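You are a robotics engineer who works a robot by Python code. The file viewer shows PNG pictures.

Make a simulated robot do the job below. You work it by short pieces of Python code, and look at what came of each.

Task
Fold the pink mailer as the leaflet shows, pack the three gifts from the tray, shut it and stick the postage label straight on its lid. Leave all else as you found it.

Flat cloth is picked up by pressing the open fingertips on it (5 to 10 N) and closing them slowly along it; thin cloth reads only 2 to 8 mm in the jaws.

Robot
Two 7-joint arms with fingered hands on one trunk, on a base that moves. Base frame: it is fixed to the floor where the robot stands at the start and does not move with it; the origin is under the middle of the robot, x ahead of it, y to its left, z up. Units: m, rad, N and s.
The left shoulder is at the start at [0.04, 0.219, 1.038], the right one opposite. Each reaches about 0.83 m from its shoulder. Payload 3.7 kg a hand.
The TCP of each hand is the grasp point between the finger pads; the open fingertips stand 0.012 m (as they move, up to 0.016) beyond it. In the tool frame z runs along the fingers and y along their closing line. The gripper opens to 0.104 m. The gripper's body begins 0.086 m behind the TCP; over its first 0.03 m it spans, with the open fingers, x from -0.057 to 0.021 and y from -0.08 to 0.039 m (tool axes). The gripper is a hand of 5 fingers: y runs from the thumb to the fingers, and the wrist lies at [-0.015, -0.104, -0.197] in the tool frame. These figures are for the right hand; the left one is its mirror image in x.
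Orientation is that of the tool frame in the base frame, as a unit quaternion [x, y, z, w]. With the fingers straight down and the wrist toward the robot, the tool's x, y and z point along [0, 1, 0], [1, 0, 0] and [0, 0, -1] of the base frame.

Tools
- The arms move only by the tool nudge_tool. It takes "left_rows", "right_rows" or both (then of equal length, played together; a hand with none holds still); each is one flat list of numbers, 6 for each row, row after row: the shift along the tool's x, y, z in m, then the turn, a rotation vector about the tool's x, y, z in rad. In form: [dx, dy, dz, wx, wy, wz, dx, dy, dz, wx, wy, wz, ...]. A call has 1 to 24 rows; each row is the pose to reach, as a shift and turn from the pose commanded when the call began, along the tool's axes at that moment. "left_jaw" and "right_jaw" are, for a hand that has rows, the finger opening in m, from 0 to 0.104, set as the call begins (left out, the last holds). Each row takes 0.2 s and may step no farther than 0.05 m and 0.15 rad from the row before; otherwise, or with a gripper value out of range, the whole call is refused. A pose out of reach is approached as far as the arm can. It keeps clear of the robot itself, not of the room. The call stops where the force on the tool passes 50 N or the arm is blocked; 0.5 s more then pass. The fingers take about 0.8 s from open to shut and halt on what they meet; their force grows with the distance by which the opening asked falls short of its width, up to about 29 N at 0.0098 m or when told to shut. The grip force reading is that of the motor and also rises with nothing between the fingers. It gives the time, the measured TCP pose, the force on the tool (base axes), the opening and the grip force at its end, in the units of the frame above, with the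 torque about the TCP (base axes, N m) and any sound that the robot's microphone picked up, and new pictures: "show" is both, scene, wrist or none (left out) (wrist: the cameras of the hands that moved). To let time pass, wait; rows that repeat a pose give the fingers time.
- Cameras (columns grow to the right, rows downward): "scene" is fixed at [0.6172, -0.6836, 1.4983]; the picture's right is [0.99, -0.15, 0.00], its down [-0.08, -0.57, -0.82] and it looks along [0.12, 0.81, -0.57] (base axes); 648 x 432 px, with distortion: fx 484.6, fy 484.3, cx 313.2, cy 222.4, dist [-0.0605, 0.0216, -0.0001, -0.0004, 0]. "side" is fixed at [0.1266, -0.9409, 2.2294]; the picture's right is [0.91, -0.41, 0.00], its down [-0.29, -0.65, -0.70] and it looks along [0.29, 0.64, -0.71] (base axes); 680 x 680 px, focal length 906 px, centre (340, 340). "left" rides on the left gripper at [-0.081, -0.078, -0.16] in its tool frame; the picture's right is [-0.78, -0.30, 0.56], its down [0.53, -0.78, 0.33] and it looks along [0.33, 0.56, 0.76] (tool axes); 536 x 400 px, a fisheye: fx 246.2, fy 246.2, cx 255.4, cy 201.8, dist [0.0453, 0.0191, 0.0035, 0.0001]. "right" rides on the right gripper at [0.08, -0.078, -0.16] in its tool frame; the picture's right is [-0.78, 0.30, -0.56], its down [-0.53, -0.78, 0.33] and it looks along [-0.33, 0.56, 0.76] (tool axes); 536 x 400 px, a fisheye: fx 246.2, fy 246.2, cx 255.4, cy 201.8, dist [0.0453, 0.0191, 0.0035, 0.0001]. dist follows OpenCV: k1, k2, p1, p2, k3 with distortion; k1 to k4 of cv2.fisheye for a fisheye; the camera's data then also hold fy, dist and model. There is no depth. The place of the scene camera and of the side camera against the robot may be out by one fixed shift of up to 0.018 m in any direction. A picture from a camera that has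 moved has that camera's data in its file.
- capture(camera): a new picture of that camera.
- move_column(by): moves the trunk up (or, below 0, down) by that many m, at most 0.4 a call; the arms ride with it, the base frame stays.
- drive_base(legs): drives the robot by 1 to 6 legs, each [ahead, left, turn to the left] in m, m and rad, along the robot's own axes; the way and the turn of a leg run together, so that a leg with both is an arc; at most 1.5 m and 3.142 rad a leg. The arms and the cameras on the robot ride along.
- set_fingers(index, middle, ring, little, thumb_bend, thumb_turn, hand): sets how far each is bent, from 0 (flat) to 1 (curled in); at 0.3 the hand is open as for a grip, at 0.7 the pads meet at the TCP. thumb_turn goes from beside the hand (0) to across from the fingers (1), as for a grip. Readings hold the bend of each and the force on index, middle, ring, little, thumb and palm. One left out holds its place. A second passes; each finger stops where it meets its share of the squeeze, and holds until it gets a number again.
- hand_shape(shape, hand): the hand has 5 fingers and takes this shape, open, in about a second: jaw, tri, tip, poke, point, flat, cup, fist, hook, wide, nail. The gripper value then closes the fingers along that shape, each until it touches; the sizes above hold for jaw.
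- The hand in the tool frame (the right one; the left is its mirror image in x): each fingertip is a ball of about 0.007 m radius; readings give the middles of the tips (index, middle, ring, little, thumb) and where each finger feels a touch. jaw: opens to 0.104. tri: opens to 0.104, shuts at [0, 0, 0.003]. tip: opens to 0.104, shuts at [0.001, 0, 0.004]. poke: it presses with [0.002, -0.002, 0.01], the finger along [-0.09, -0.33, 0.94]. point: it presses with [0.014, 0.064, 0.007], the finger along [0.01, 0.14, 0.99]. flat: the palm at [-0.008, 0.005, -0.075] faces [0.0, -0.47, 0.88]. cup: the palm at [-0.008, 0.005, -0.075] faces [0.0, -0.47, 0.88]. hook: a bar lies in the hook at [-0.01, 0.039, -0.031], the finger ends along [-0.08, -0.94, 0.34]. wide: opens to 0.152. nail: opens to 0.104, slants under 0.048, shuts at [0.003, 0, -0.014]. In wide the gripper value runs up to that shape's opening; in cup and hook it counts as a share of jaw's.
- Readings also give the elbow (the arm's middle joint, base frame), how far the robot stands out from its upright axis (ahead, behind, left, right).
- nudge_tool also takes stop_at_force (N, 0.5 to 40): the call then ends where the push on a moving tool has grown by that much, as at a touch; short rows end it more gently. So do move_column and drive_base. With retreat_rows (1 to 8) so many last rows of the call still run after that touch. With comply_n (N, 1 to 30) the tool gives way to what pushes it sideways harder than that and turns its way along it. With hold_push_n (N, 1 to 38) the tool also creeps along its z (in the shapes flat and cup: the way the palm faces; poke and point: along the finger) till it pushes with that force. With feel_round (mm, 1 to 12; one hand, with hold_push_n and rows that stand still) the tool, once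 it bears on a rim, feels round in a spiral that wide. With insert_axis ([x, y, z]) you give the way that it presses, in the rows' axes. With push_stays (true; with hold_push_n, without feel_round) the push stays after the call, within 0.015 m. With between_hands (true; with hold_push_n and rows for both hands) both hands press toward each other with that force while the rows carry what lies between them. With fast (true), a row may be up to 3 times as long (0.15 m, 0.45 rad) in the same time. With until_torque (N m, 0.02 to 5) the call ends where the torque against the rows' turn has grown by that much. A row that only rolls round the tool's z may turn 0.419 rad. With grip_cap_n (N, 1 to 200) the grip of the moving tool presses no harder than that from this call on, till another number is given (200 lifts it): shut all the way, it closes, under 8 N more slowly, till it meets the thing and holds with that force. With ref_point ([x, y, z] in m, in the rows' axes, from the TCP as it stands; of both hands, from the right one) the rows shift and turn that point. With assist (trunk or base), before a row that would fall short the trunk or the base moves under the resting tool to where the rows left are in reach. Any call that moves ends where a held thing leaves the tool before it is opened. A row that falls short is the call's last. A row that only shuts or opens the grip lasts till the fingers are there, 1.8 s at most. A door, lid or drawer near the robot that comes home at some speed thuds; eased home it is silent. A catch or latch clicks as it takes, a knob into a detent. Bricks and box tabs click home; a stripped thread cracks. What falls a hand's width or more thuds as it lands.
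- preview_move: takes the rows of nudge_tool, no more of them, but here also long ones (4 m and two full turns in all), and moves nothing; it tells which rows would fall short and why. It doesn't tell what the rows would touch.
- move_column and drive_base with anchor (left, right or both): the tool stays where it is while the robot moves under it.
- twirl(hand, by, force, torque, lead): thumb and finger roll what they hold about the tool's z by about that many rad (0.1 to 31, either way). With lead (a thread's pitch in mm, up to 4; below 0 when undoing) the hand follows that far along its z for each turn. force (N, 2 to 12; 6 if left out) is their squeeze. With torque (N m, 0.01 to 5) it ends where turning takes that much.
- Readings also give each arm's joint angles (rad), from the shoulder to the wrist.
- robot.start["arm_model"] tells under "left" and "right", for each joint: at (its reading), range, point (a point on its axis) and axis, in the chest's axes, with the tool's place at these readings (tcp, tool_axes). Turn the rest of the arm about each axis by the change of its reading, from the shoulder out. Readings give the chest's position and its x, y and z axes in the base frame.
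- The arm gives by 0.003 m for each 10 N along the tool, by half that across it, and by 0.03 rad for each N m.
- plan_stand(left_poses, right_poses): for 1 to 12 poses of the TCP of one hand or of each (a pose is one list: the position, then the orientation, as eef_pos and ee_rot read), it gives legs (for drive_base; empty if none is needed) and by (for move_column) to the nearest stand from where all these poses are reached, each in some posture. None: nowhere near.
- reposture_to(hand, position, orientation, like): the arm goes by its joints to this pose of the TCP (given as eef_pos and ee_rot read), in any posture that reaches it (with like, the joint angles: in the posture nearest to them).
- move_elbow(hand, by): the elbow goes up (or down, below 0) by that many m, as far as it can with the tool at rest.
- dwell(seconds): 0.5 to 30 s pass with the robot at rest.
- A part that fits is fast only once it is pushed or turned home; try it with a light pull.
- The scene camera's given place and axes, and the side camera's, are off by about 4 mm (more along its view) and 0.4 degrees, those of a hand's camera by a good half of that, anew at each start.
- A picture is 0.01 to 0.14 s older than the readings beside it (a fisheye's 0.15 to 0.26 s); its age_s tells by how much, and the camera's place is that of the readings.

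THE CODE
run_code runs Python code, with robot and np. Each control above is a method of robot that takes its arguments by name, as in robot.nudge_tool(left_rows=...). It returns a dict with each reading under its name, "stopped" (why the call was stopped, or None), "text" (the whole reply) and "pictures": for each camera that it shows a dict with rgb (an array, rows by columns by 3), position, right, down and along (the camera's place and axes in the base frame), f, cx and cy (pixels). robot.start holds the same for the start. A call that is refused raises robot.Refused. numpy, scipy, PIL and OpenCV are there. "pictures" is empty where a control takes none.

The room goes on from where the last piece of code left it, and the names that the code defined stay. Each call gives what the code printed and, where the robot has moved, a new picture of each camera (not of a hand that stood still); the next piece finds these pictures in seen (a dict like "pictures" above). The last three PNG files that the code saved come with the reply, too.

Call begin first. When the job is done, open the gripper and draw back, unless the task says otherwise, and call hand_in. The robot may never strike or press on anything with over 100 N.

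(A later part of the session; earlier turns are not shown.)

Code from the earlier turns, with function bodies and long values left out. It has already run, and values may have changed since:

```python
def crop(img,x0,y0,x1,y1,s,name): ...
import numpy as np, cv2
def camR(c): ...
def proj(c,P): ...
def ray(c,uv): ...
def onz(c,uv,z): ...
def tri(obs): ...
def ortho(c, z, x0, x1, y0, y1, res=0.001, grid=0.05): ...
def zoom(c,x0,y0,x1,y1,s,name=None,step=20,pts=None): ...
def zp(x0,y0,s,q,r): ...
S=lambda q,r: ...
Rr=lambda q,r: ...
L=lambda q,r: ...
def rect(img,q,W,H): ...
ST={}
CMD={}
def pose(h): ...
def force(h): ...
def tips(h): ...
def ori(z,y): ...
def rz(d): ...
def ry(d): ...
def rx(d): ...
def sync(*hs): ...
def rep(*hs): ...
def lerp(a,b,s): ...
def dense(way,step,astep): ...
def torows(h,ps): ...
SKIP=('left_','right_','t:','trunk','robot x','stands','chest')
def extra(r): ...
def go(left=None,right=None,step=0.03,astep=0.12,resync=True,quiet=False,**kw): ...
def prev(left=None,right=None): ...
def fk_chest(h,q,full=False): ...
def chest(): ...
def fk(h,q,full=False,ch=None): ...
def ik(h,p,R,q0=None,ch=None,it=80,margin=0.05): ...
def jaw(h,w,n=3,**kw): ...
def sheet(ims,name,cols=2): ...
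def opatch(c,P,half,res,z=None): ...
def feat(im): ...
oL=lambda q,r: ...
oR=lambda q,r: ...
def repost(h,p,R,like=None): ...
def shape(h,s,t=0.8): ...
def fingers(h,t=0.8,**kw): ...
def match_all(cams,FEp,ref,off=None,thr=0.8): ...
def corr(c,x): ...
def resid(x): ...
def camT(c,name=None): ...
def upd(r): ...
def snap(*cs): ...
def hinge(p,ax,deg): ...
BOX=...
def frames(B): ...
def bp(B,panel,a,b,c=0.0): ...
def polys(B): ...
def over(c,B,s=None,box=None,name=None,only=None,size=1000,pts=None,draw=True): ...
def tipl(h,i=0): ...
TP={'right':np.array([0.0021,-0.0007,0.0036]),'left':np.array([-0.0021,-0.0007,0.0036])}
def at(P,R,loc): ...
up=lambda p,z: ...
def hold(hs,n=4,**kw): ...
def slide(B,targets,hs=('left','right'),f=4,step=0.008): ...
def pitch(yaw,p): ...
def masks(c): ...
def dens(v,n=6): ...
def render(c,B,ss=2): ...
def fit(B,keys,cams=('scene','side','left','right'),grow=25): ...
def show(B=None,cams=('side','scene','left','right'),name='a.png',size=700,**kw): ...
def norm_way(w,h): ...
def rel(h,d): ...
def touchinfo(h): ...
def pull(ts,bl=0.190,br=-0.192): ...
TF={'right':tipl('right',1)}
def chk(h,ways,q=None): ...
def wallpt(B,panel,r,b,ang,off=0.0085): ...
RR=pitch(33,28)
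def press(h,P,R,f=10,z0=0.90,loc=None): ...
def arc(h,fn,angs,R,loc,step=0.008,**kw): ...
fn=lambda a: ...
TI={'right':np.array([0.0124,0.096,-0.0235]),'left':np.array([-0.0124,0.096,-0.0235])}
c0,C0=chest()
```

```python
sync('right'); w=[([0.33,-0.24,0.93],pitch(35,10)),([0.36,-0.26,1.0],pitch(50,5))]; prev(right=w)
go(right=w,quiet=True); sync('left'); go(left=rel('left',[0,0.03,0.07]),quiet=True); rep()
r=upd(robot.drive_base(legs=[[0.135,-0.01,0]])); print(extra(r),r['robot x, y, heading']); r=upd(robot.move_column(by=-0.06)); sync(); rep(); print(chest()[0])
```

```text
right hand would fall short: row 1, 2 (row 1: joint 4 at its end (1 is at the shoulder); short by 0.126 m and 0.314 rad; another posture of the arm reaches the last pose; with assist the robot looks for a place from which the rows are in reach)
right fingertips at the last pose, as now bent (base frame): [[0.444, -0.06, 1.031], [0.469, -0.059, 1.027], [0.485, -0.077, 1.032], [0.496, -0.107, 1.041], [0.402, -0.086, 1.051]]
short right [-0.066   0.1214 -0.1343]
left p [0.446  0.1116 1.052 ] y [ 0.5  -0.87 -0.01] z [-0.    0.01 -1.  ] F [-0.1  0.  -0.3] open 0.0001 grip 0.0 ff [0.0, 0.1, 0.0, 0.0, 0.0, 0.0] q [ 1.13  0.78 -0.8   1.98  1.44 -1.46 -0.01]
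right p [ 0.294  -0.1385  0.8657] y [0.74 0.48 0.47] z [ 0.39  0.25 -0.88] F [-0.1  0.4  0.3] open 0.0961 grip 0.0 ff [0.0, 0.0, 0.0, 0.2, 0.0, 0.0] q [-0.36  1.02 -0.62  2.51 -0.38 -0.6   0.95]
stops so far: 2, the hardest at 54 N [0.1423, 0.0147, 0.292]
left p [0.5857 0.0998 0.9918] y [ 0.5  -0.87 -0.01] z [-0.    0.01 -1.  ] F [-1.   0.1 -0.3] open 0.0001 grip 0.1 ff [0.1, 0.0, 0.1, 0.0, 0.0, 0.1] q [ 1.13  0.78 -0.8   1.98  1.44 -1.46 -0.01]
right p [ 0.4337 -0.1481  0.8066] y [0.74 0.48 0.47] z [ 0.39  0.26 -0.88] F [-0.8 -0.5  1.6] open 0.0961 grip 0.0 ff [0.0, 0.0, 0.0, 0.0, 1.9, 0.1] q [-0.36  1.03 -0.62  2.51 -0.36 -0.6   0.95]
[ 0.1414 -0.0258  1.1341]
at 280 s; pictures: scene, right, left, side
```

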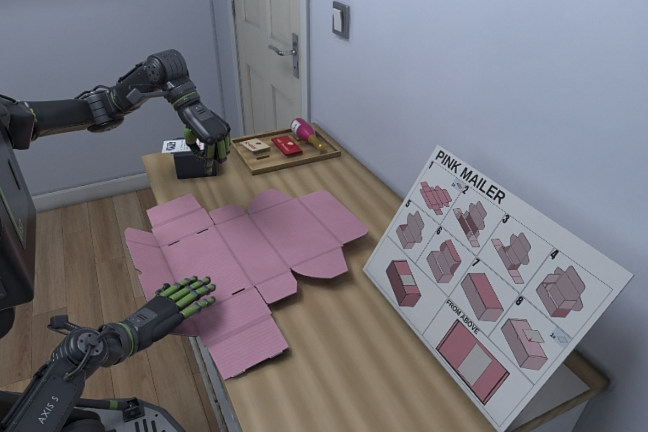

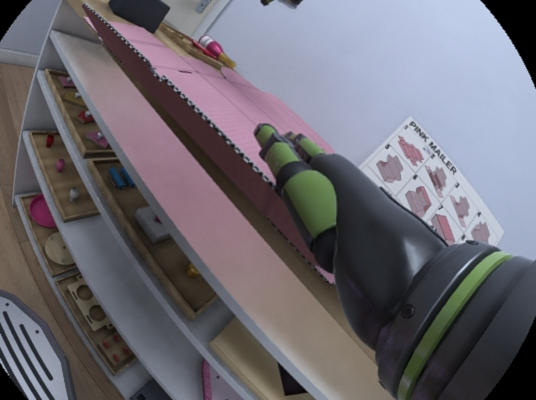

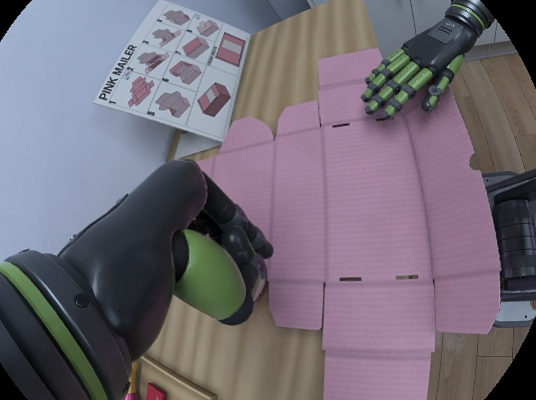

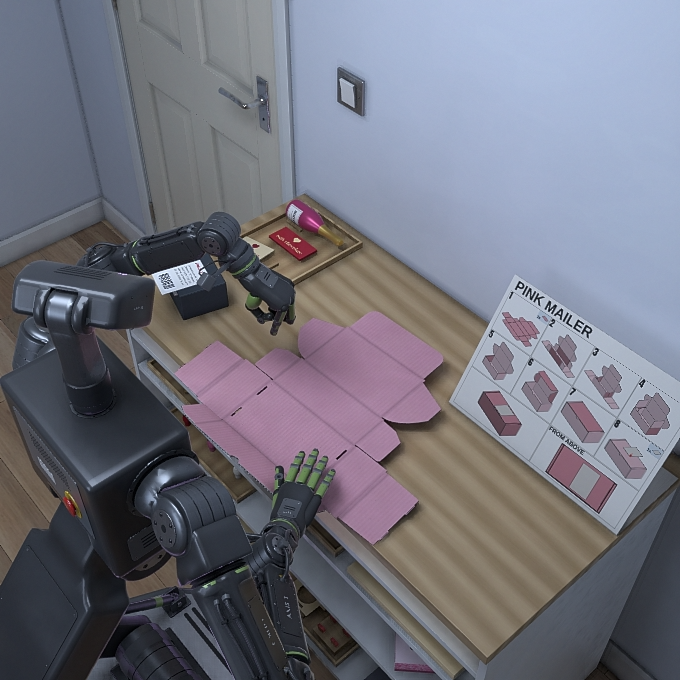

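```python
class Halt(Exception): pass
def go(left=None,right=None,step=0.03,astep=0.12,resync=True,quiet=True,tol=0.012,**kw):
    way={h:w for h,w in (('left',left),('right',right)) if w is not None}
    way={h:norm_way(w,h) for h,w in way.items()}
    if resync:
        for h in way:
            if np.linalg.norm(force(h))<1.8 and max(ST[h+'_finger forces'])<0.5: sync(h)
    d=dense(way,step,astep); n=len(next(iter(d.values()))); r=None
    for i in range(0,n,24):
        r=upd(robot.nudge_tool(**{h+'_rows':torows(h,d[h][i:i+24]) for h in d},**kw))
        e=[l for l in r['text'].split('\n') if not l.startswith(SKIP) and 'joints allow' not in l and 'stops so far' not in l and l.strip()]
        if e: print('NOTE:',' | '.join(e)[:400])
        if r['stopped']:
            sync(*d)
            if 'as much as was asked' in r['stopped']: break
            raise Halt(r['stopped'])
        for h in d:
            CMD[h]=d[h][min(i+23,n-1)]; dp=pose(h)[0]-CMD[h][0]; da=(pose(h)[1].inv()*CMD[h][1]).magnitude()
            if 'hold_push_n' in kw or 'comply_n' in kw: sync(h); continue
            if np.linalg.norm(dp)>tol or da>0.12: sync(h); raise Halt('short %s %s %.2f'%(h,dp,da))
    return r
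r=upd(robot.move_column(by=0.08)); sync(); rep()
w=[([0.50,-0.24,0.93],pitch(35,20)),([0.56,-0.26,1.0],pitch(50,5))]; prev(right=w)
snap(); BOX['front']=55; fit(BOX,['x','y','yaw','front'])
```

```text
left p [0.5864 0.1007 1.0709] y [ 0.5  -0.87 -0.01] z [-0.    0.01 -1.  ] F [-0.2  0.8  0. ] open 0.0001 grip 0.0 ff [0.0, 0.0, 0.0, 0.1, 0.1, 0.0] q [ 1.13  0.78 -0.8   1.98  1.44 -1.46 -0.01]
right p [ 0.4347 -0.1476  0.8849] y [0.74 0.48 0.46] z [ 0.39  0.25 -0.89] F [ 0.   0.4 -1. ] open 0.0961 grip 0.1 ff [0.0, 0.0, 0.0, 0.0, 0.1, 0.0] q [-0.35  1.03 -0.63  2.51 -0.36 -0.6   0.95]
every row is in reach
right fingertips at the last pose, as now bent (base frame): [[0.637, 0.0, 1.033], [0.663, 0.001, 1.029], [0.679, -0.017, 1.033], [0.69, -0.047, 1.043], [0.596, -0.026, 1.053]]
{'x': 0.5255, 'y': -0.0098, 'yaw': 3.4818, 'front': 52.2319} 25502 -> 10349
at 282 s; pictures: scene, right, left, side
```

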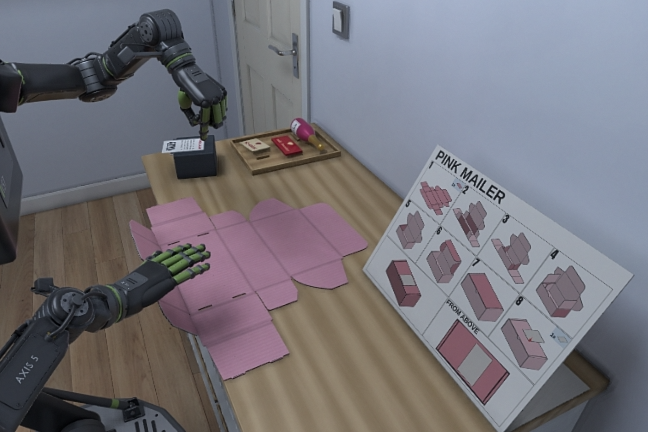

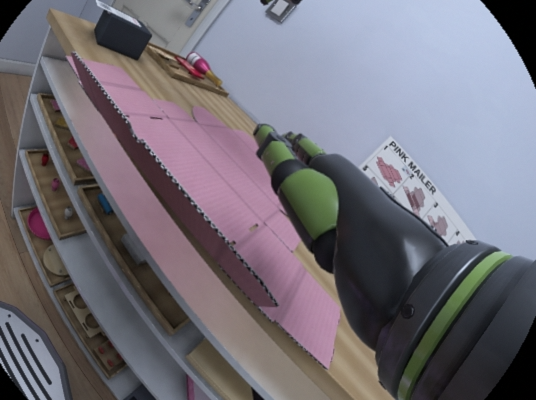

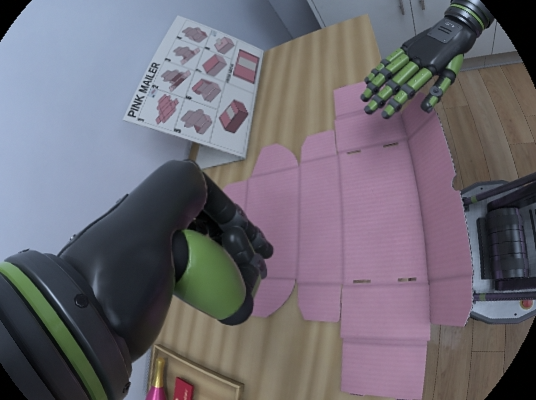

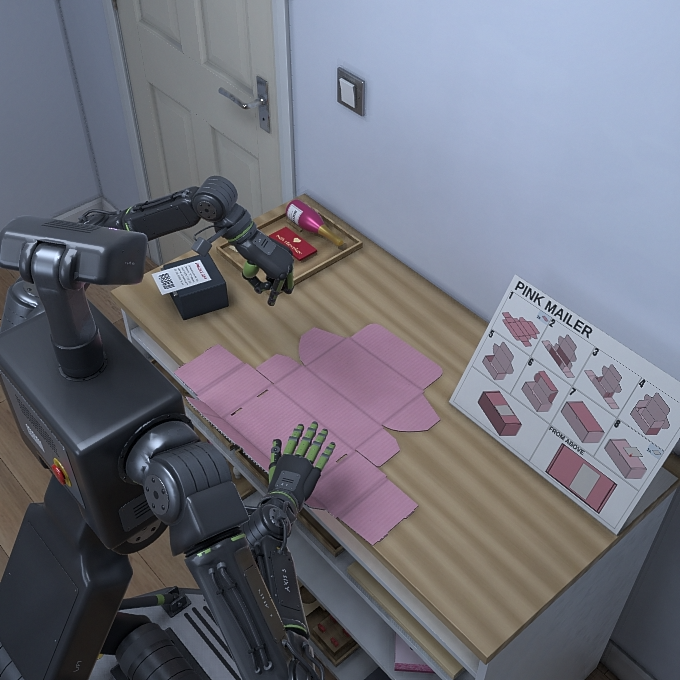

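```python
go(right=w)
RB=pitch(100,20)
w=[at([0.62,-0.27,0.96],pitch(80,15),TI['right']),at([0.66,-0.25,0.90],RB,TI['right'])]; prev(right=w); go(right=w); rep()
go(left=([0.52,0.10,1.0],pitch(-70,0)))
upd(robot.dwell(seconds=0.5)); snap(); fit(BOX,['x','y','yaw','front']); show()
```

```text
right hand would fall short: row 2 (row 2: the arm is stretched; short by 0.023 m and 0.087 rad; the last pose is in reach with the trunk moved by -0.1 m; with assist the robot looks for a place from which the rows are in reach)
right fingertips at the last pose, as now bent (base frame): [[0.705, -0.052, 0.901], [0.72, -0.031, 0.9], [0.745, -0.032, 0.902], [0.775, -0.044, 0.906], [0.699, -0.105, 0.91]]
NOTE: right hand out of reach, approached as far as the arm can: row 9 (row 9: the arm is stretched; short by 0.022 m and 0.07 rad)
Traceback (most recent call last):
  File "code41", line 4, in <module>
    w=[at([0.62,-0.27,0.96],pitch(80,15),TI['right']),at([0.66,-0.25,0.90],RB,TI['right'])]; prev(right=w); go(right=w); rep()
                                                                                                            ~~^^^^^^^^^
  File "code40", line 21, in go
    if np.linalg.norm(dp)>tol or da>0.12: sync(h); raise Halt('short %s %s %.2f'%(h,dp,da))
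                                                   ^^^^^^^^^^^^^^^^^^^^^^^^^^^^^^^^^^^^^^^^
Halt: short right [-0.0136 -0.0039  0.0101] 0.07
at 287 s; pictures: scene, right, side
```

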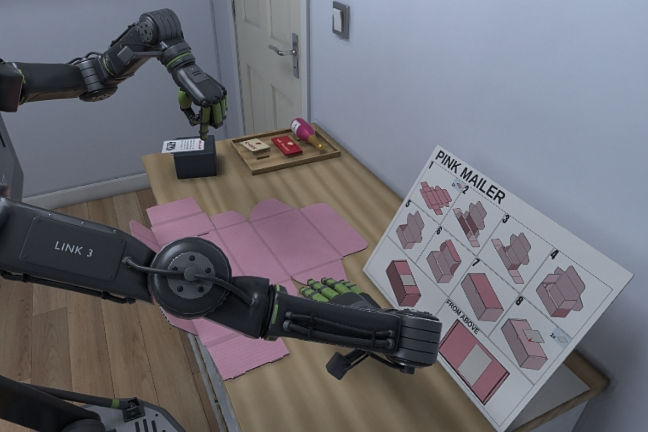

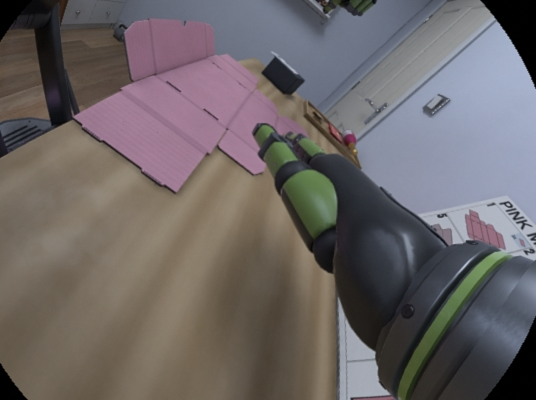

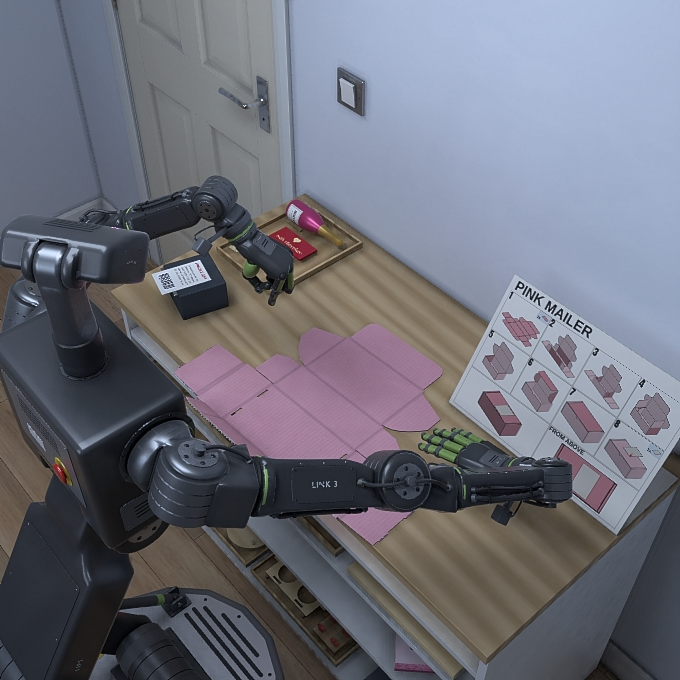

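```python
r=upd(robot.move_column(by=-0.11,anchor='both')); print(extra(r)); sync(); print(chest()[0])
go(right=at([0.65,-0.25,0.90],RB,TI['right']))
go(left=([0.52,0.10,1.0],pitch(-70,0))); rep()
upd(robot.dwell(seconds=0.5)); snap(); fit(BOX,['x','y','yaw','front']); show()
```

```text
right hand out of reach, approached as far as the arm can: row 1 | stops so far: 2, the hardest at 54 N
[ 0.1452 -0.0251  1.2089]
NOTE: right hand out of reach, approached as far as the arm can: row 1 (row 1: joint 4 at its end (1 is at the shoulder); short by 0.01 m and 0.07 rad)
left p [0.5173 0.0978 1.001 ] y [ 0.34 -0.94 -0.  ] z [ 0.  0. -1.] F [ 0.1  0.1 -0.6] open 0.0001 grip 0.0 ff [0.0, 0.1, 0.0, 0.0, 0.1, 0.0] q [ 0.91  0.9  -0.8   2.2   1.43 -1.32 -0.11]
right p [ 0.6739 -0.3324  0.8569] y [-0.1   0.94  0.32] z [-0.04  0.32 -0.95] F [-0.6  0.2  1.4] open 0.0961 grip 0.1 ff [0.0, 0.1, 0.0, 0.0, 0.0, 0.0] q [ 1.2   0.42 -0.79  0.02  1.76 -1.8  -2.16]
{'x': 0.5247, 'y': -0.0094, 'yaw': 3.3921, 'front': 53.4701} 4048 -> 3862
at 290 s; pictures: scene, left, side, a.png
```

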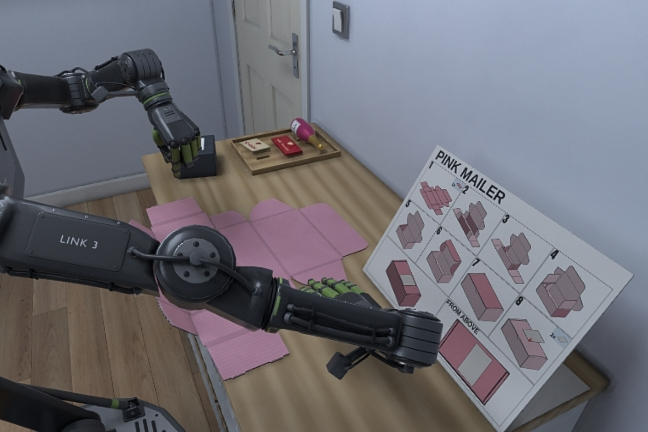

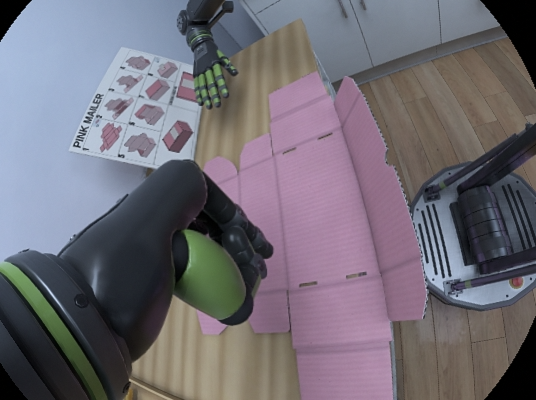

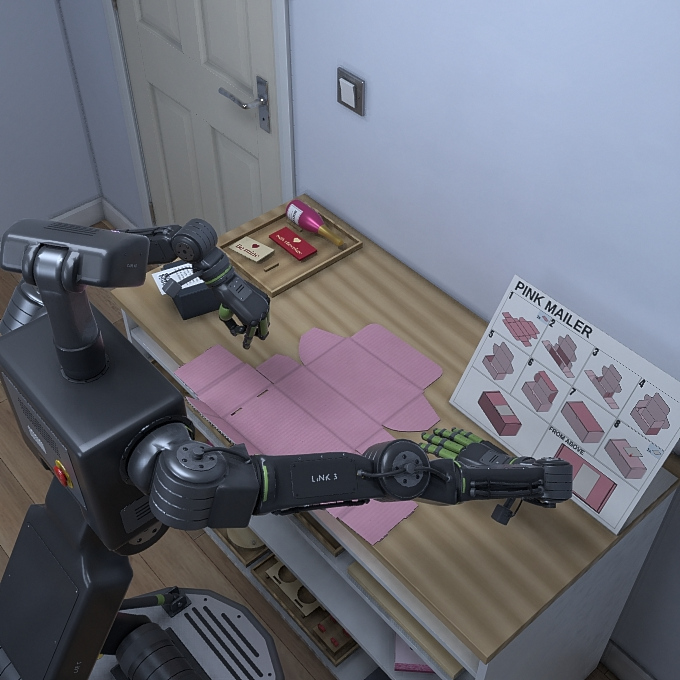

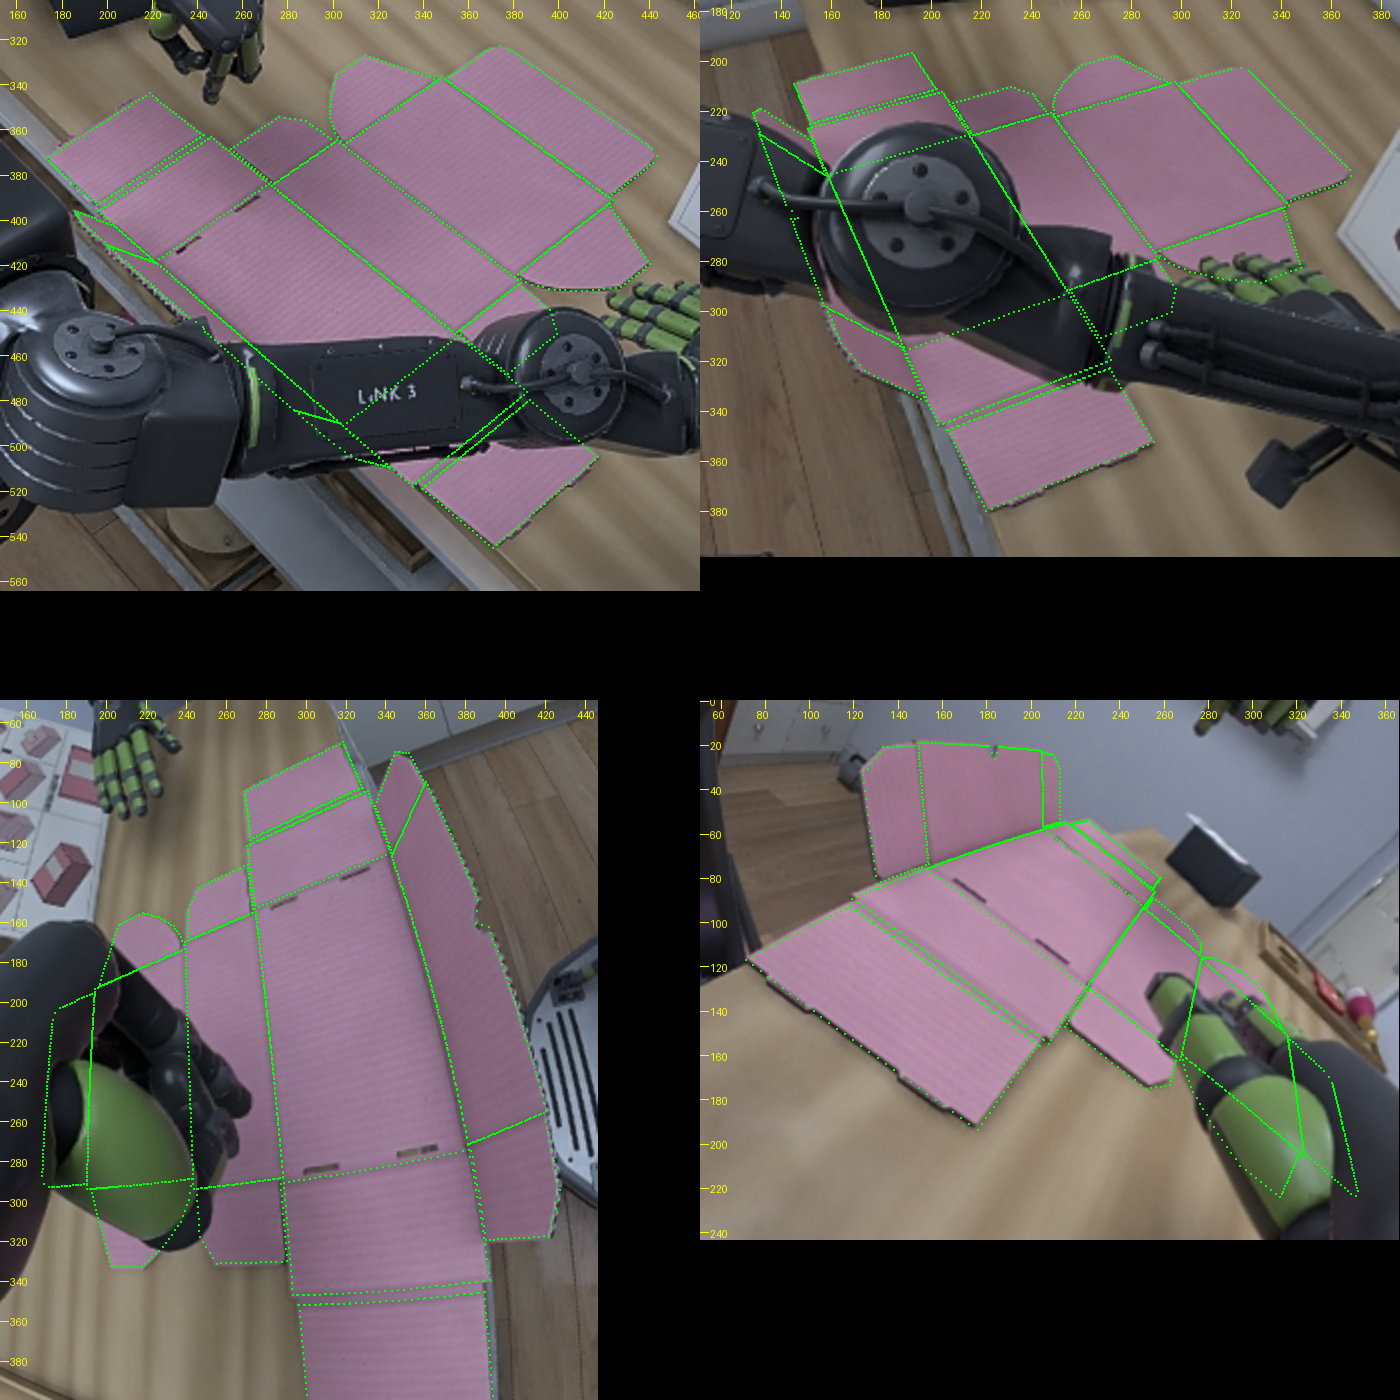

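```python
sync(); go(right=at([0.60,-0.22,1.03],pitch(85,15),TI['right']),left=([0.52,0.14,1.10],pitch(-70,0)))
r=upd(robot.move_column(by=-0.11)); r=upd(robot.drive_base(legs=[[0.0,-0.04,0]])); sync(); print(chest()[0],extra(r)); rep()
RB=pitch(100,20)
w=[at(bp(BOX,'floor',0.135,-0.21,0.06),RB,TI['right']),at(bp(BOX,'floor',0.135,-0.21,0.010),RB,TI['right']),at(bp(BOX,'floor',0.135,-0.10,0.010),RB,TI['right'])]; prev(right=w); chk('right',w)
chk('left',[at(bp(BOX,'floor',-0.058,0.08,0.0),pitch(-70,0),TP['left'])])
```

```text
[ 0.1445 -0.0691  1.0969] stops so far: 2, the hardest at 54 N
left p [0.5213 0.1004 0.9882] y [ 0.34 -0.94  0.  ] z [-0. -0. -1.] F [-0.9  0.7  0. ] open 0.0001 grip 0.0 ff [0.0, 0.0, 0.0, 0.0, 0.0, 0.0] q [ 1.11  0.97 -0.67  2.12  1.73 -1.5  -0.16]
right p [ 0.6009 -0.3462  0.8696] y [0.09 0.96 0.26] z [ 0.02  0.26 -0.97] F [-0.6 -1.  -0.1] open 0.0961 grip 0.2 ff [0.0, 0.0, 0.1, 0.1, 0.1, 0.0] q [ 0.72  0.98 -0.5   1.51  1.95 -1.49 -1.17]
every row is in reach
right fingertips at the last pose, as now bent (base frame): [[0.667, 0.093, 0.832], [0.682, 0.114, 0.831], [0.707, 0.114, 0.832], [0.737, 0.101, 0.836], [0.661, 0.04, 0.84]]
right err 0.0001 q [ 1.12  0.48 -0.7   0.63  1.81 -1.76 -1.67] elbow [ 0.45 -0.42  0.98] wrist [ 0.74 -0.45  0.98]
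right err 0.0002 q [ 1.12  0.41 -0.73  0.42  1.77 -1.73 -1.85] elbow [ 0.46 -0.4   0.98] wrist [ 0.74 -0.45  0.93]
right err 0.0001 q [ 0.99  0.35 -0.73  0.78  1.76 -1.54 -1.57] elbow [ 0.45 -0.39  0.94] wrist [ 0.74 -0.34  0.93]
left err 0.0000 q [ 0.64  1.06 -0.83  2.36  1.28 -1.12 -0.14] elbow [0.29 0.42 0.97] wrist [0.44 0.17 1.02]
at 297 s; pictures: scene, right, left, side
```

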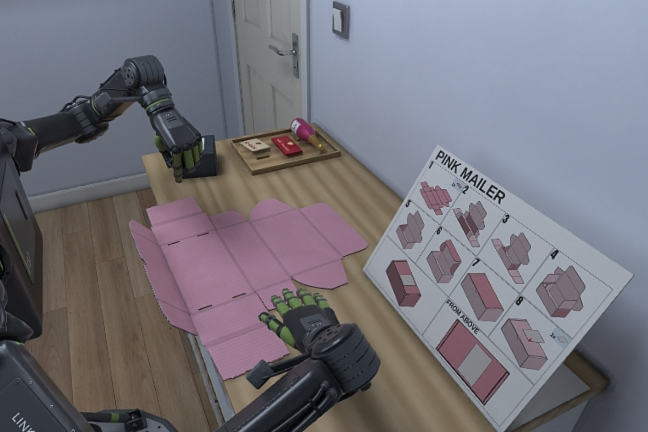

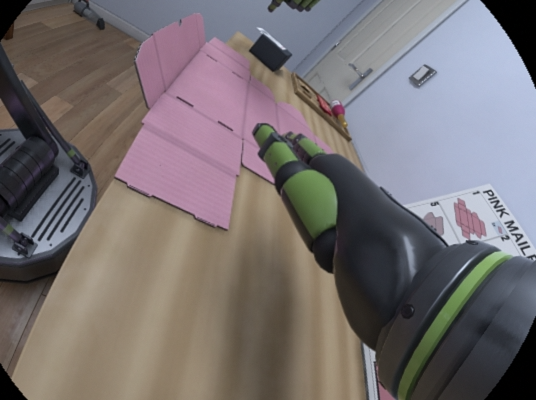

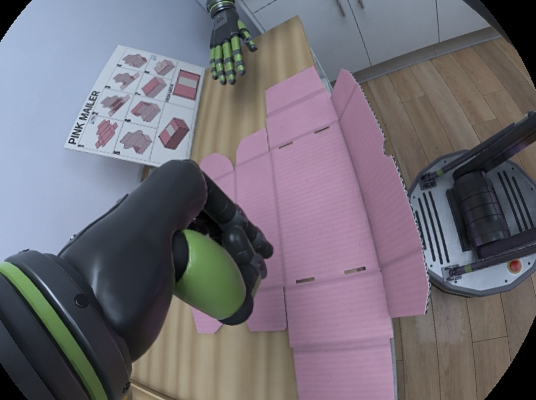

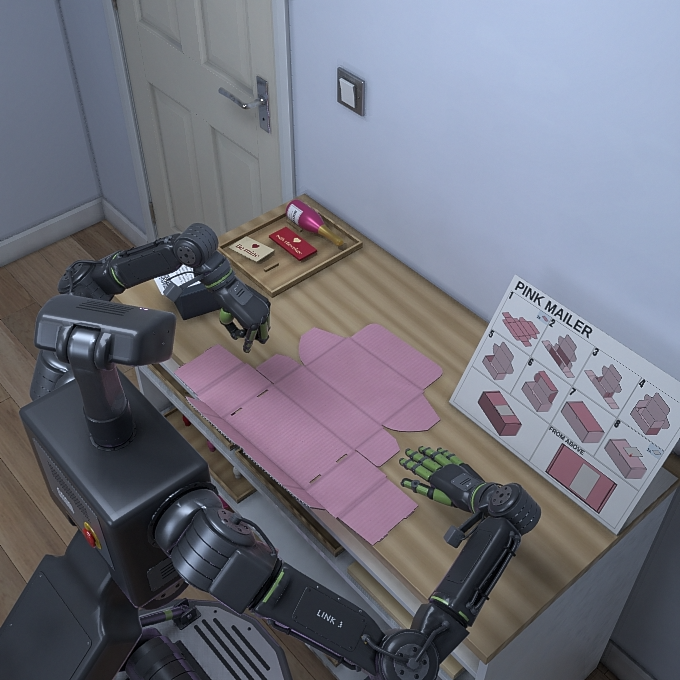

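```python
go(right=[w[0],at(bp(BOX,'floor',0.135,-0.21,0.022),RB,TI['right'])])
go(right=at(bp(BOX,'floor',0.135,-0.21,0.009),RB,TI['right']),step=0.003,stop_at_force=2.5); touchinfo('right'); print(tips('right'))
RL=pitch(-70,0); P=bp(BOX,'floor',-0.058,0.08,0.0)
go(left=[at(up(P,0.90),RL,TP['left']),at(up(P,0.836),RL,TP['left'])])
for z in (0.830,0.826,0.823):
    go(left=at(up(P,z),RL,TP['left']),step=0.002); touchinfo('left')
snap(); show(draw=False)
```

```text
right F [ 0.5 -0.2  0.5] ff [0.0, 0.0, 0.0, 0.0, 0.1, 0.1] tip [ 0.6712 -0.211   0.8331] touch []
[[ 0.6712 -0.211   0.8331]
 [ 0.6924 -0.1955  0.8331]
 [ 0.7159 -0.2018  0.8348]
 [ 0.7422 -0.2229  0.837 ]
 [ 0.651  -0.2603  0.8421]]
left F [ 0.2 -0.3  1.6] ff [2.4, 0.0, 0.1, 0.1, 0.0, 0.0] tip [0.4614 0.0674 0.8301] touch ['left_touch: [[-0.0046, 0.0031, 0.0093], -, -, -, -]']
left F [-0.6  0.5  5.8] ff [5.5, 0.1, 0.0, 0.0, 0.0, 0.0] tip [0.4612 0.0661 0.8271] touch ['left_touch: [[-0.0032, 0.0024, 0.0089], -, -, -, -]']
left F [-1.  -0.6  7.8] ff [8.0, 0.0, 0.0, 0.1, 0.0, 0.1] tip [0.4601 0.0669 0.8271] touch ['left_touch: [[0.0039, 0.0007, 0.0091], -, -, -, -]']
at 306 s; pictures: scene, right, left, side, a.png
```

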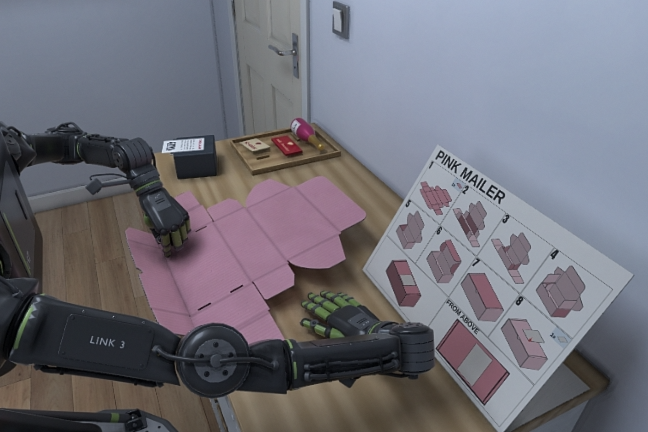

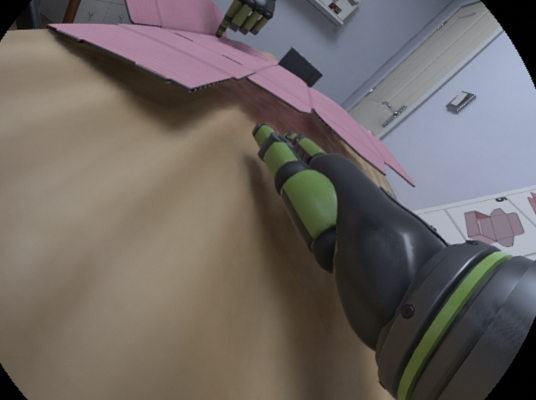

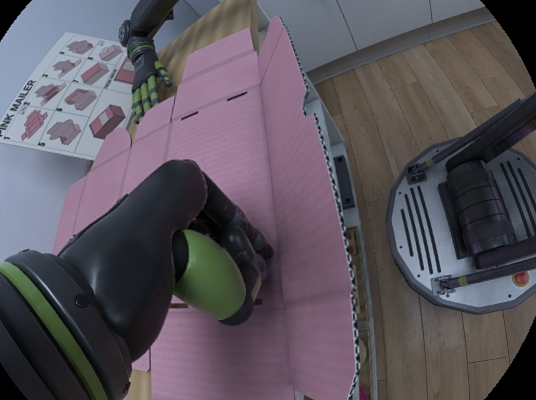

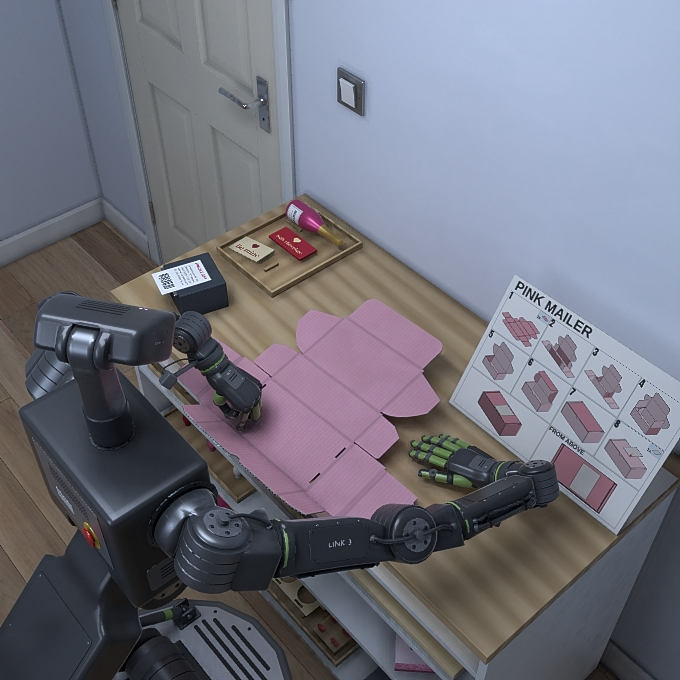

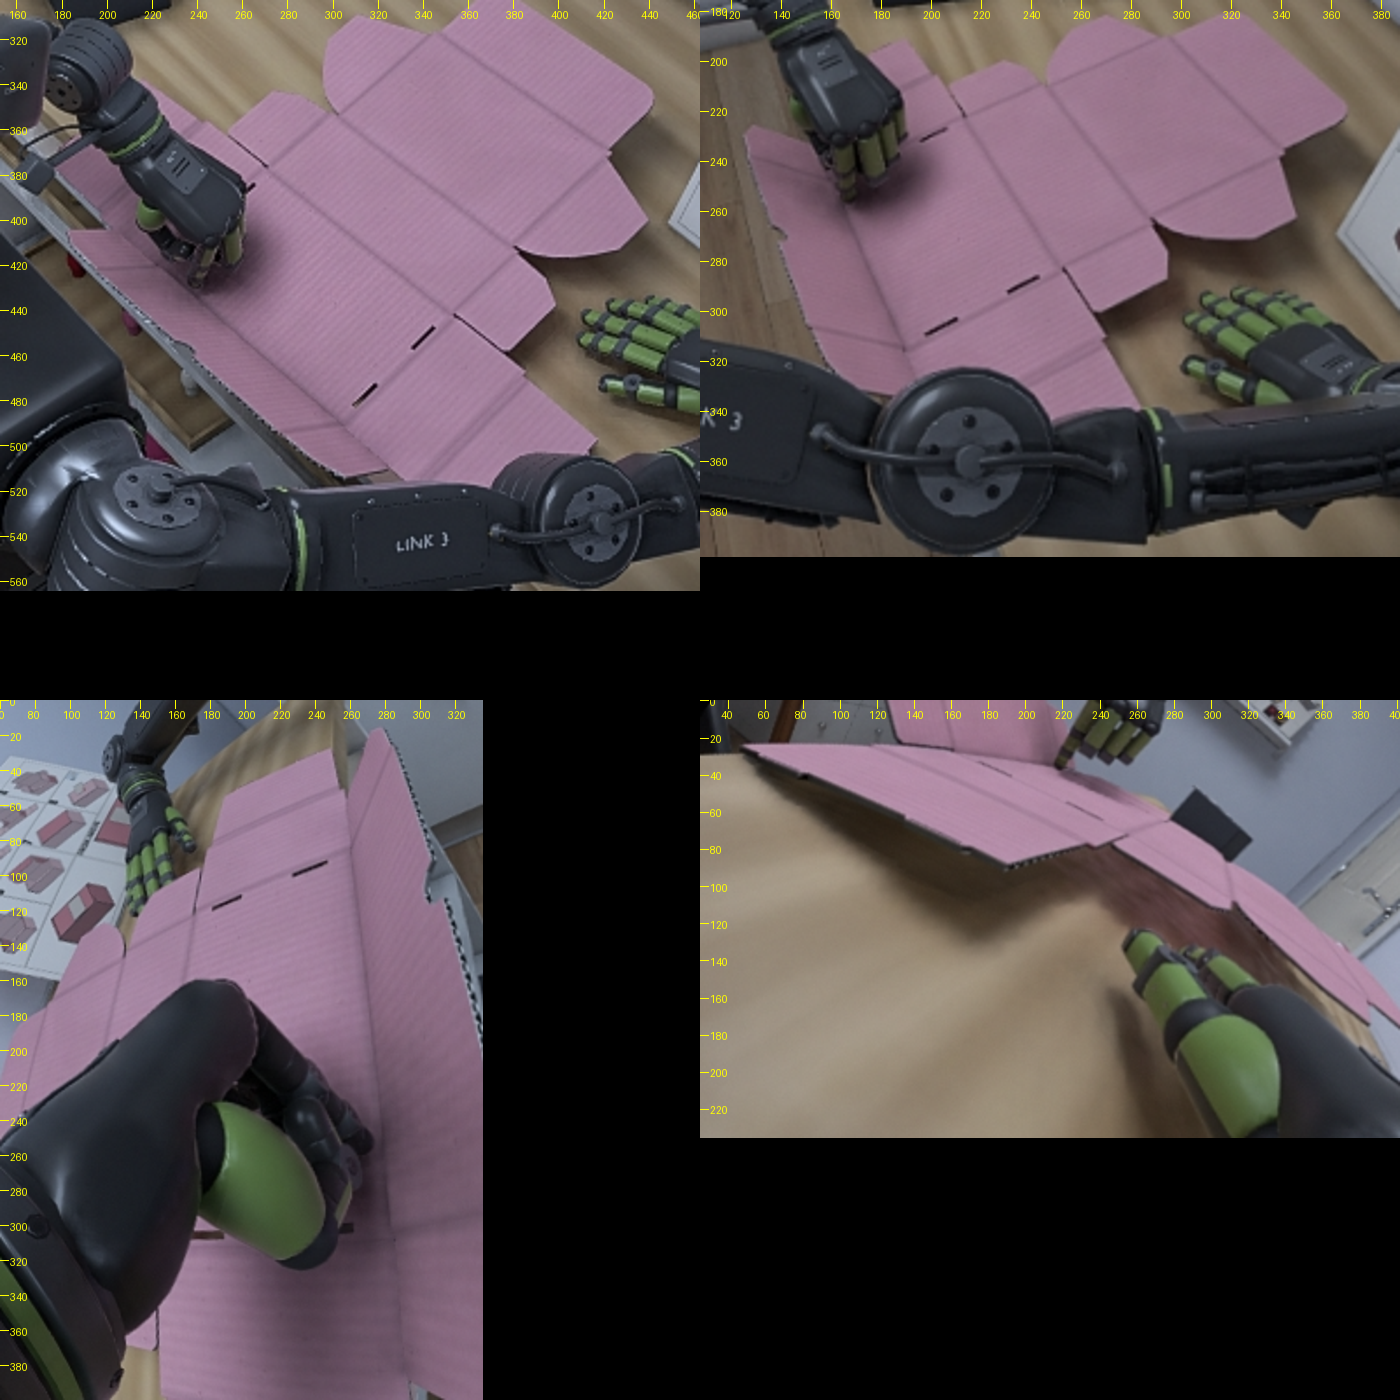

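```python
B2=dict(BOX,pitch=-12,z=0.83,back=-5); fit(B2,['pitch','z','back','x']); print([bp(B2,'back',0.135,b).round(3) for b in (-0.18,-0.1)])
go(right=[at(bp(BOX,'floor',0.135,-0.15,0.010),RB,TI['right']),at(bp(BOX,'floor',0.133,-0.095,0.010),RB,TI['right'])],step=0.01); touchinfo('right')
go(left=at(up(P,0.85),RL,TP['left']),step=0.003,resync=False); touchinfo('left'); touchinfo('right')
snap(); B2=dict(BOX,pitch=-5,z=0.825,back=-2); fit(B2,['x','y','yaw','pitch','z','back']); show(B2)
```

```text
{'pitch': -12.6539, 'z': 0.8316, 'back': -3.6258, 'x': 0.5231} 11689 -> 7898
[array([ 0.666, -0.181,  0.857]), array([ 0.661, -0.101,  0.857])]
right F [ 0.4 -0.5  0.1] ff [0.0, 0.0, 0.0, 0.1, 0.0, 0.1] tip [ 0.6643 -0.0965  0.8286] touch []
left F [-1.2 -0.8 -0.4] ff [0.0, 0.0, 0.0, 0.1, 0.0, 0.1] tip [0.46   0.0684 0.8484] touch []
right F [ 0.1  0.1 -0.8] ff [0.3, 0.1, 0.0, 0.0, 0.0, 0.4] tip [ 0.6646 -0.0961  0.8286] touch []
{'x': 0.523, 'y': -0.0102, 'yaw': 3.7278, 'pitch': -9.8643, 'z': 0.8281, 'back': 0.2858} 25235 -> 11382
at 311 s; pictures: scene, right, left, side, a.png
```

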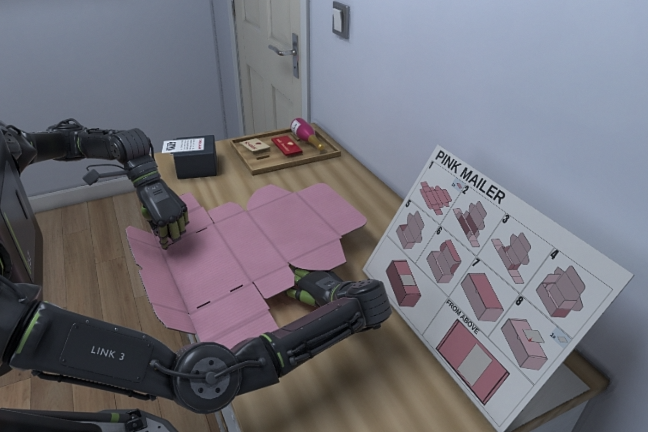

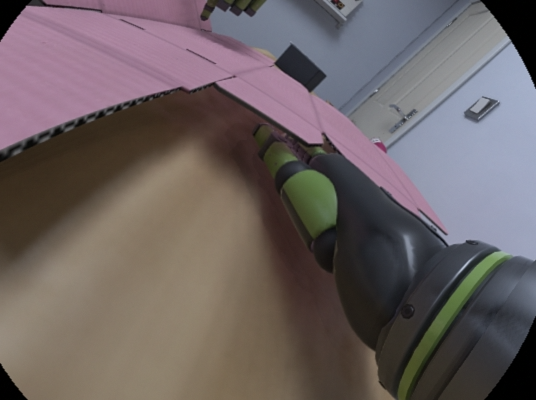

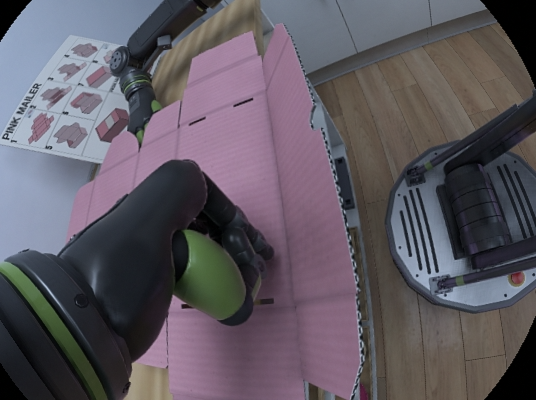

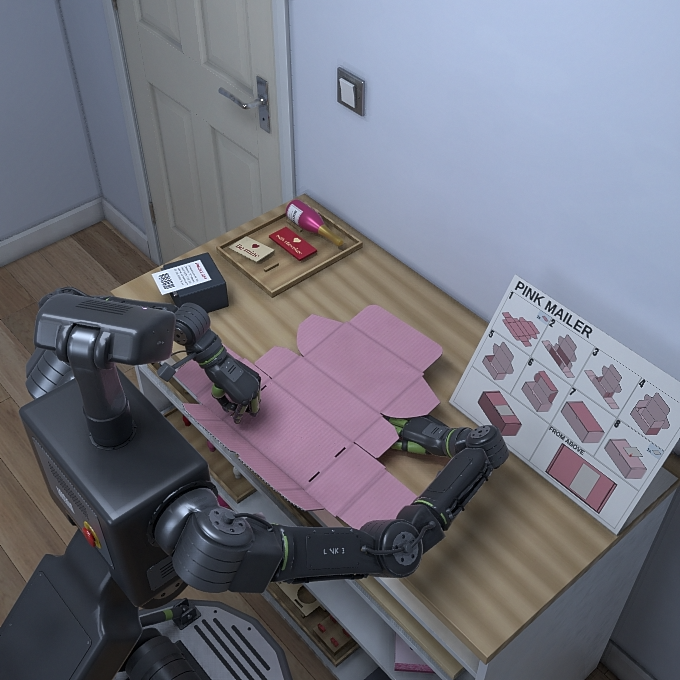

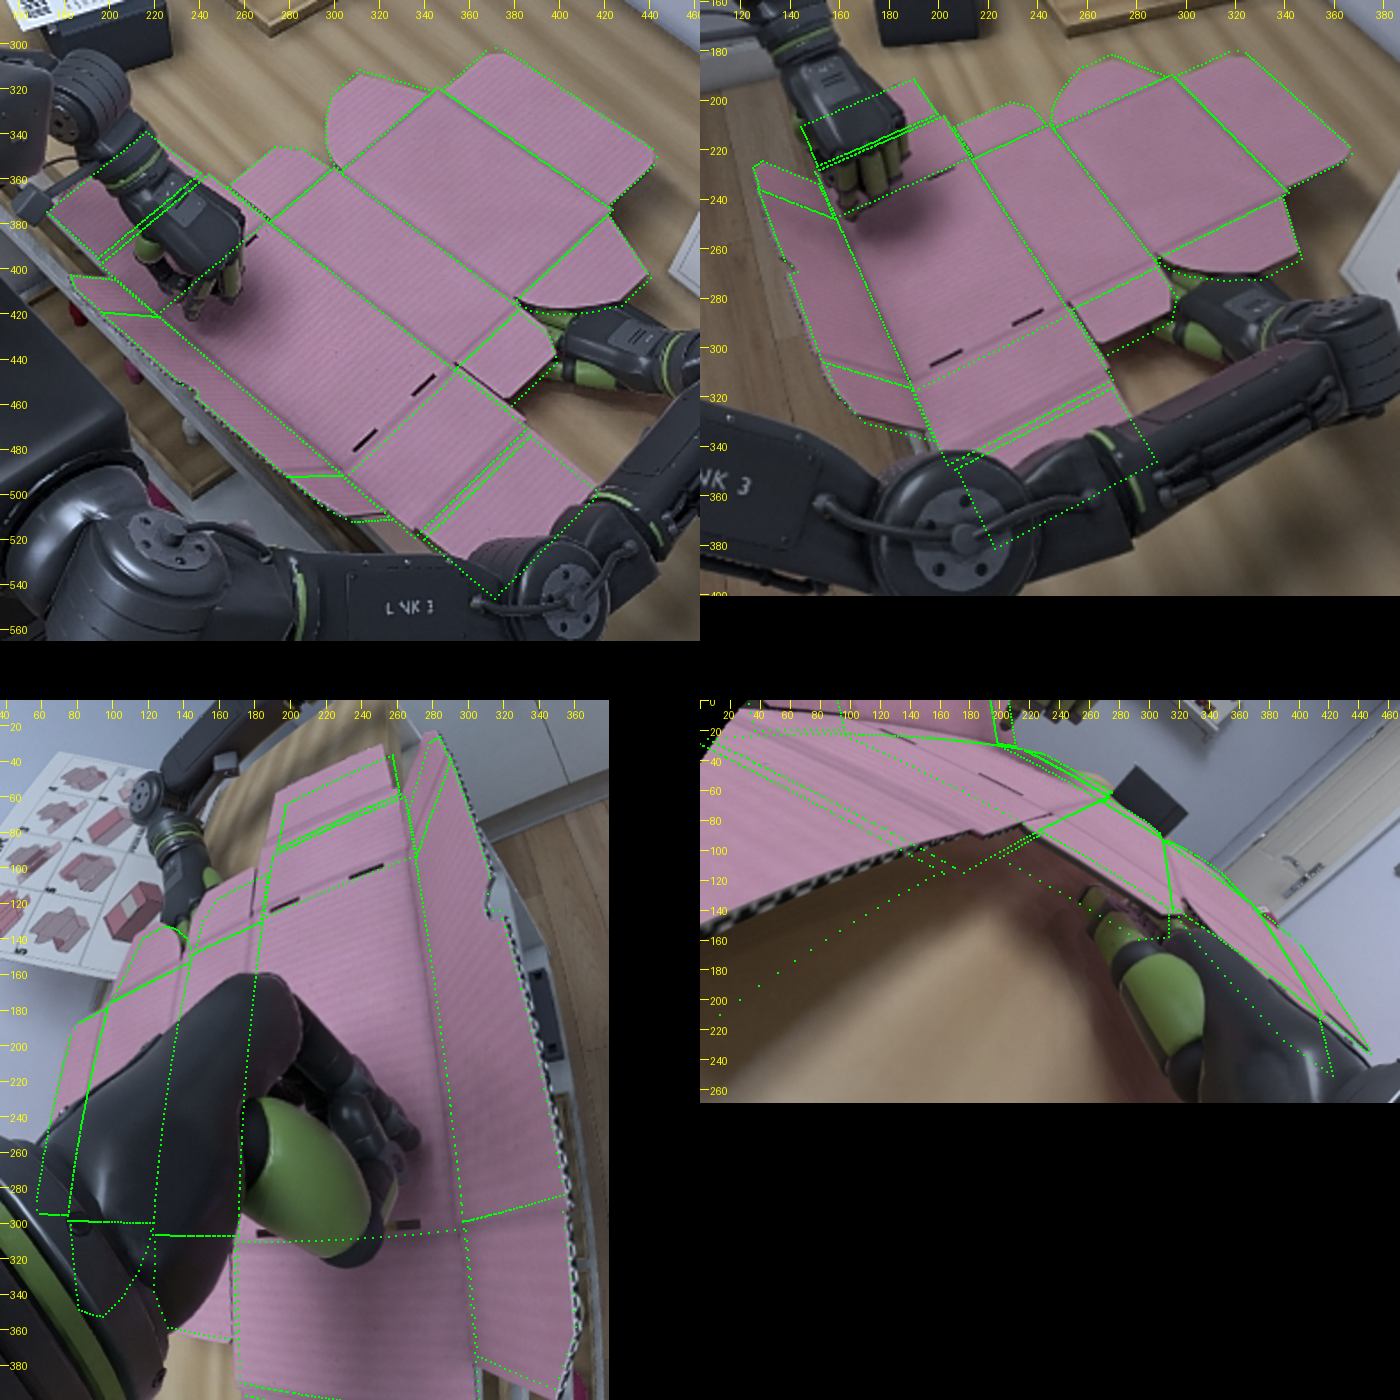

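```python
BOX.update(x=0.524,y=-0.010,yaw=3.5)
def Rback(roll,p): return rz(BOX['yaw'])*ry(-roll)*pitch(97,p)
fb=lambda a:wallpt(BOX,'back',0.066,-0.095,a,0.010)
plan=[(20,5,25),(32,17,30),(50,35,32),(72,55,32)]
w=[at(fb(a),Rback(ro,p),TI['right']) for a,ro,p in plan]; chk('right',w); prev(right=w)
RL=pitch(-70,0); P=bp(BOX,'floor',0.04,-0.02,0.0)
go(left=[at(up(bp(BOX,'floor',-0.04,0.06),0.875),RL,TP['left']),at(up(P,0.875),RL,TP['left'])])
go(left=at(up(P,0.834),RL,TP['left']),step=0.004); touchinfo('left'); touchinfo('right')
hold('left',8,hold_push_n=14,push_stays=True); touchinfo('left'); touchinfo('right')
snap(); BOX['back']=20; fit(BOX,['x','y','yaw','back']); show()
```

```text
right err 0.0000 q [ 0.95  0.34 -0.68  0.79  1.8  -1.52 -1.67] elbow [ 0.44 -0.38  0.93] wrist [ 0.73 -0.34  0.91]
right err 0.0002 q [ 0.88  0.38 -0.62  0.91  1.84 -1.45 -1.81] elbow [ 0.43 -0.39  0.92] wrist [ 0.72 -0.35  0.91]
right err 0.0000 q [ 0.79  0.45 -0.55  1.15  1.84 -1.33 -1.97] elbow [ 0.4  -0.41  0.9 ] wrist [ 0.69 -0.35  0.93]
right err 0.0000 q [ 0.66  0.52 -0.47  1.44  1.81 -1.19 -2.14] elbow [ 0.37 -0.44  0.89] wrist [ 0.64 -0.36  0.95]
every row is in reach
right fingertips at the last pose, as now bent (base frame): [[0.63, 0.083, 0.879], [0.635, 0.101, 0.898], [0.651, 0.098, 0.916], [0.673, 0.082, 0.936], [0.635, 0.033, 0.86]]
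left F [1.8 0.9 7.5] ff [6.9, 0.0, 0.0, 0.0, 0.0, 0.0] tip [ 0.5637 -0.0264  0.8366] touch ['left_touch: [[-0.0051, 0.0017, 0.0098], -, -, -, -]']
right F [-1.9 -0.4 -2.1] ff [1.6, 2.7, 0.0, 0.1, 0.0, 0.0] tip [ 0.6639 -0.0978  0.8277] touch ['right_touch: [[0.0132, 0.0534, -0.0706], [-0.0091, 0.0579, -0.0721], -, -, -]']
left F [-0.7  0.5 16. ] ff [17.0, 0.0, 0.0, 0.0, 0.0, 0.0] tip [ 0.5659 -0.0255  0.8307] touch ['left_touch: [[-0.0055, 0.0045, 0.0111], -, -, -, -]']
right F [-0.1 -2.  -5.2] ff [5.1, 0.0, 0.0, 0.0, 0.1, 0.0] tip [ 0.6632 -0.0999  0.8307] touch ['right_touch: [[0.0152, 0.0747, -0.0643], -, -, -, -]']
{'x': 0.5224, 'y': -0.0103, 'yaw': 4.2789, 'back': 25.3792} 15513 -> 7422
at 318 s; pictures: scene, left, side, a.png
```

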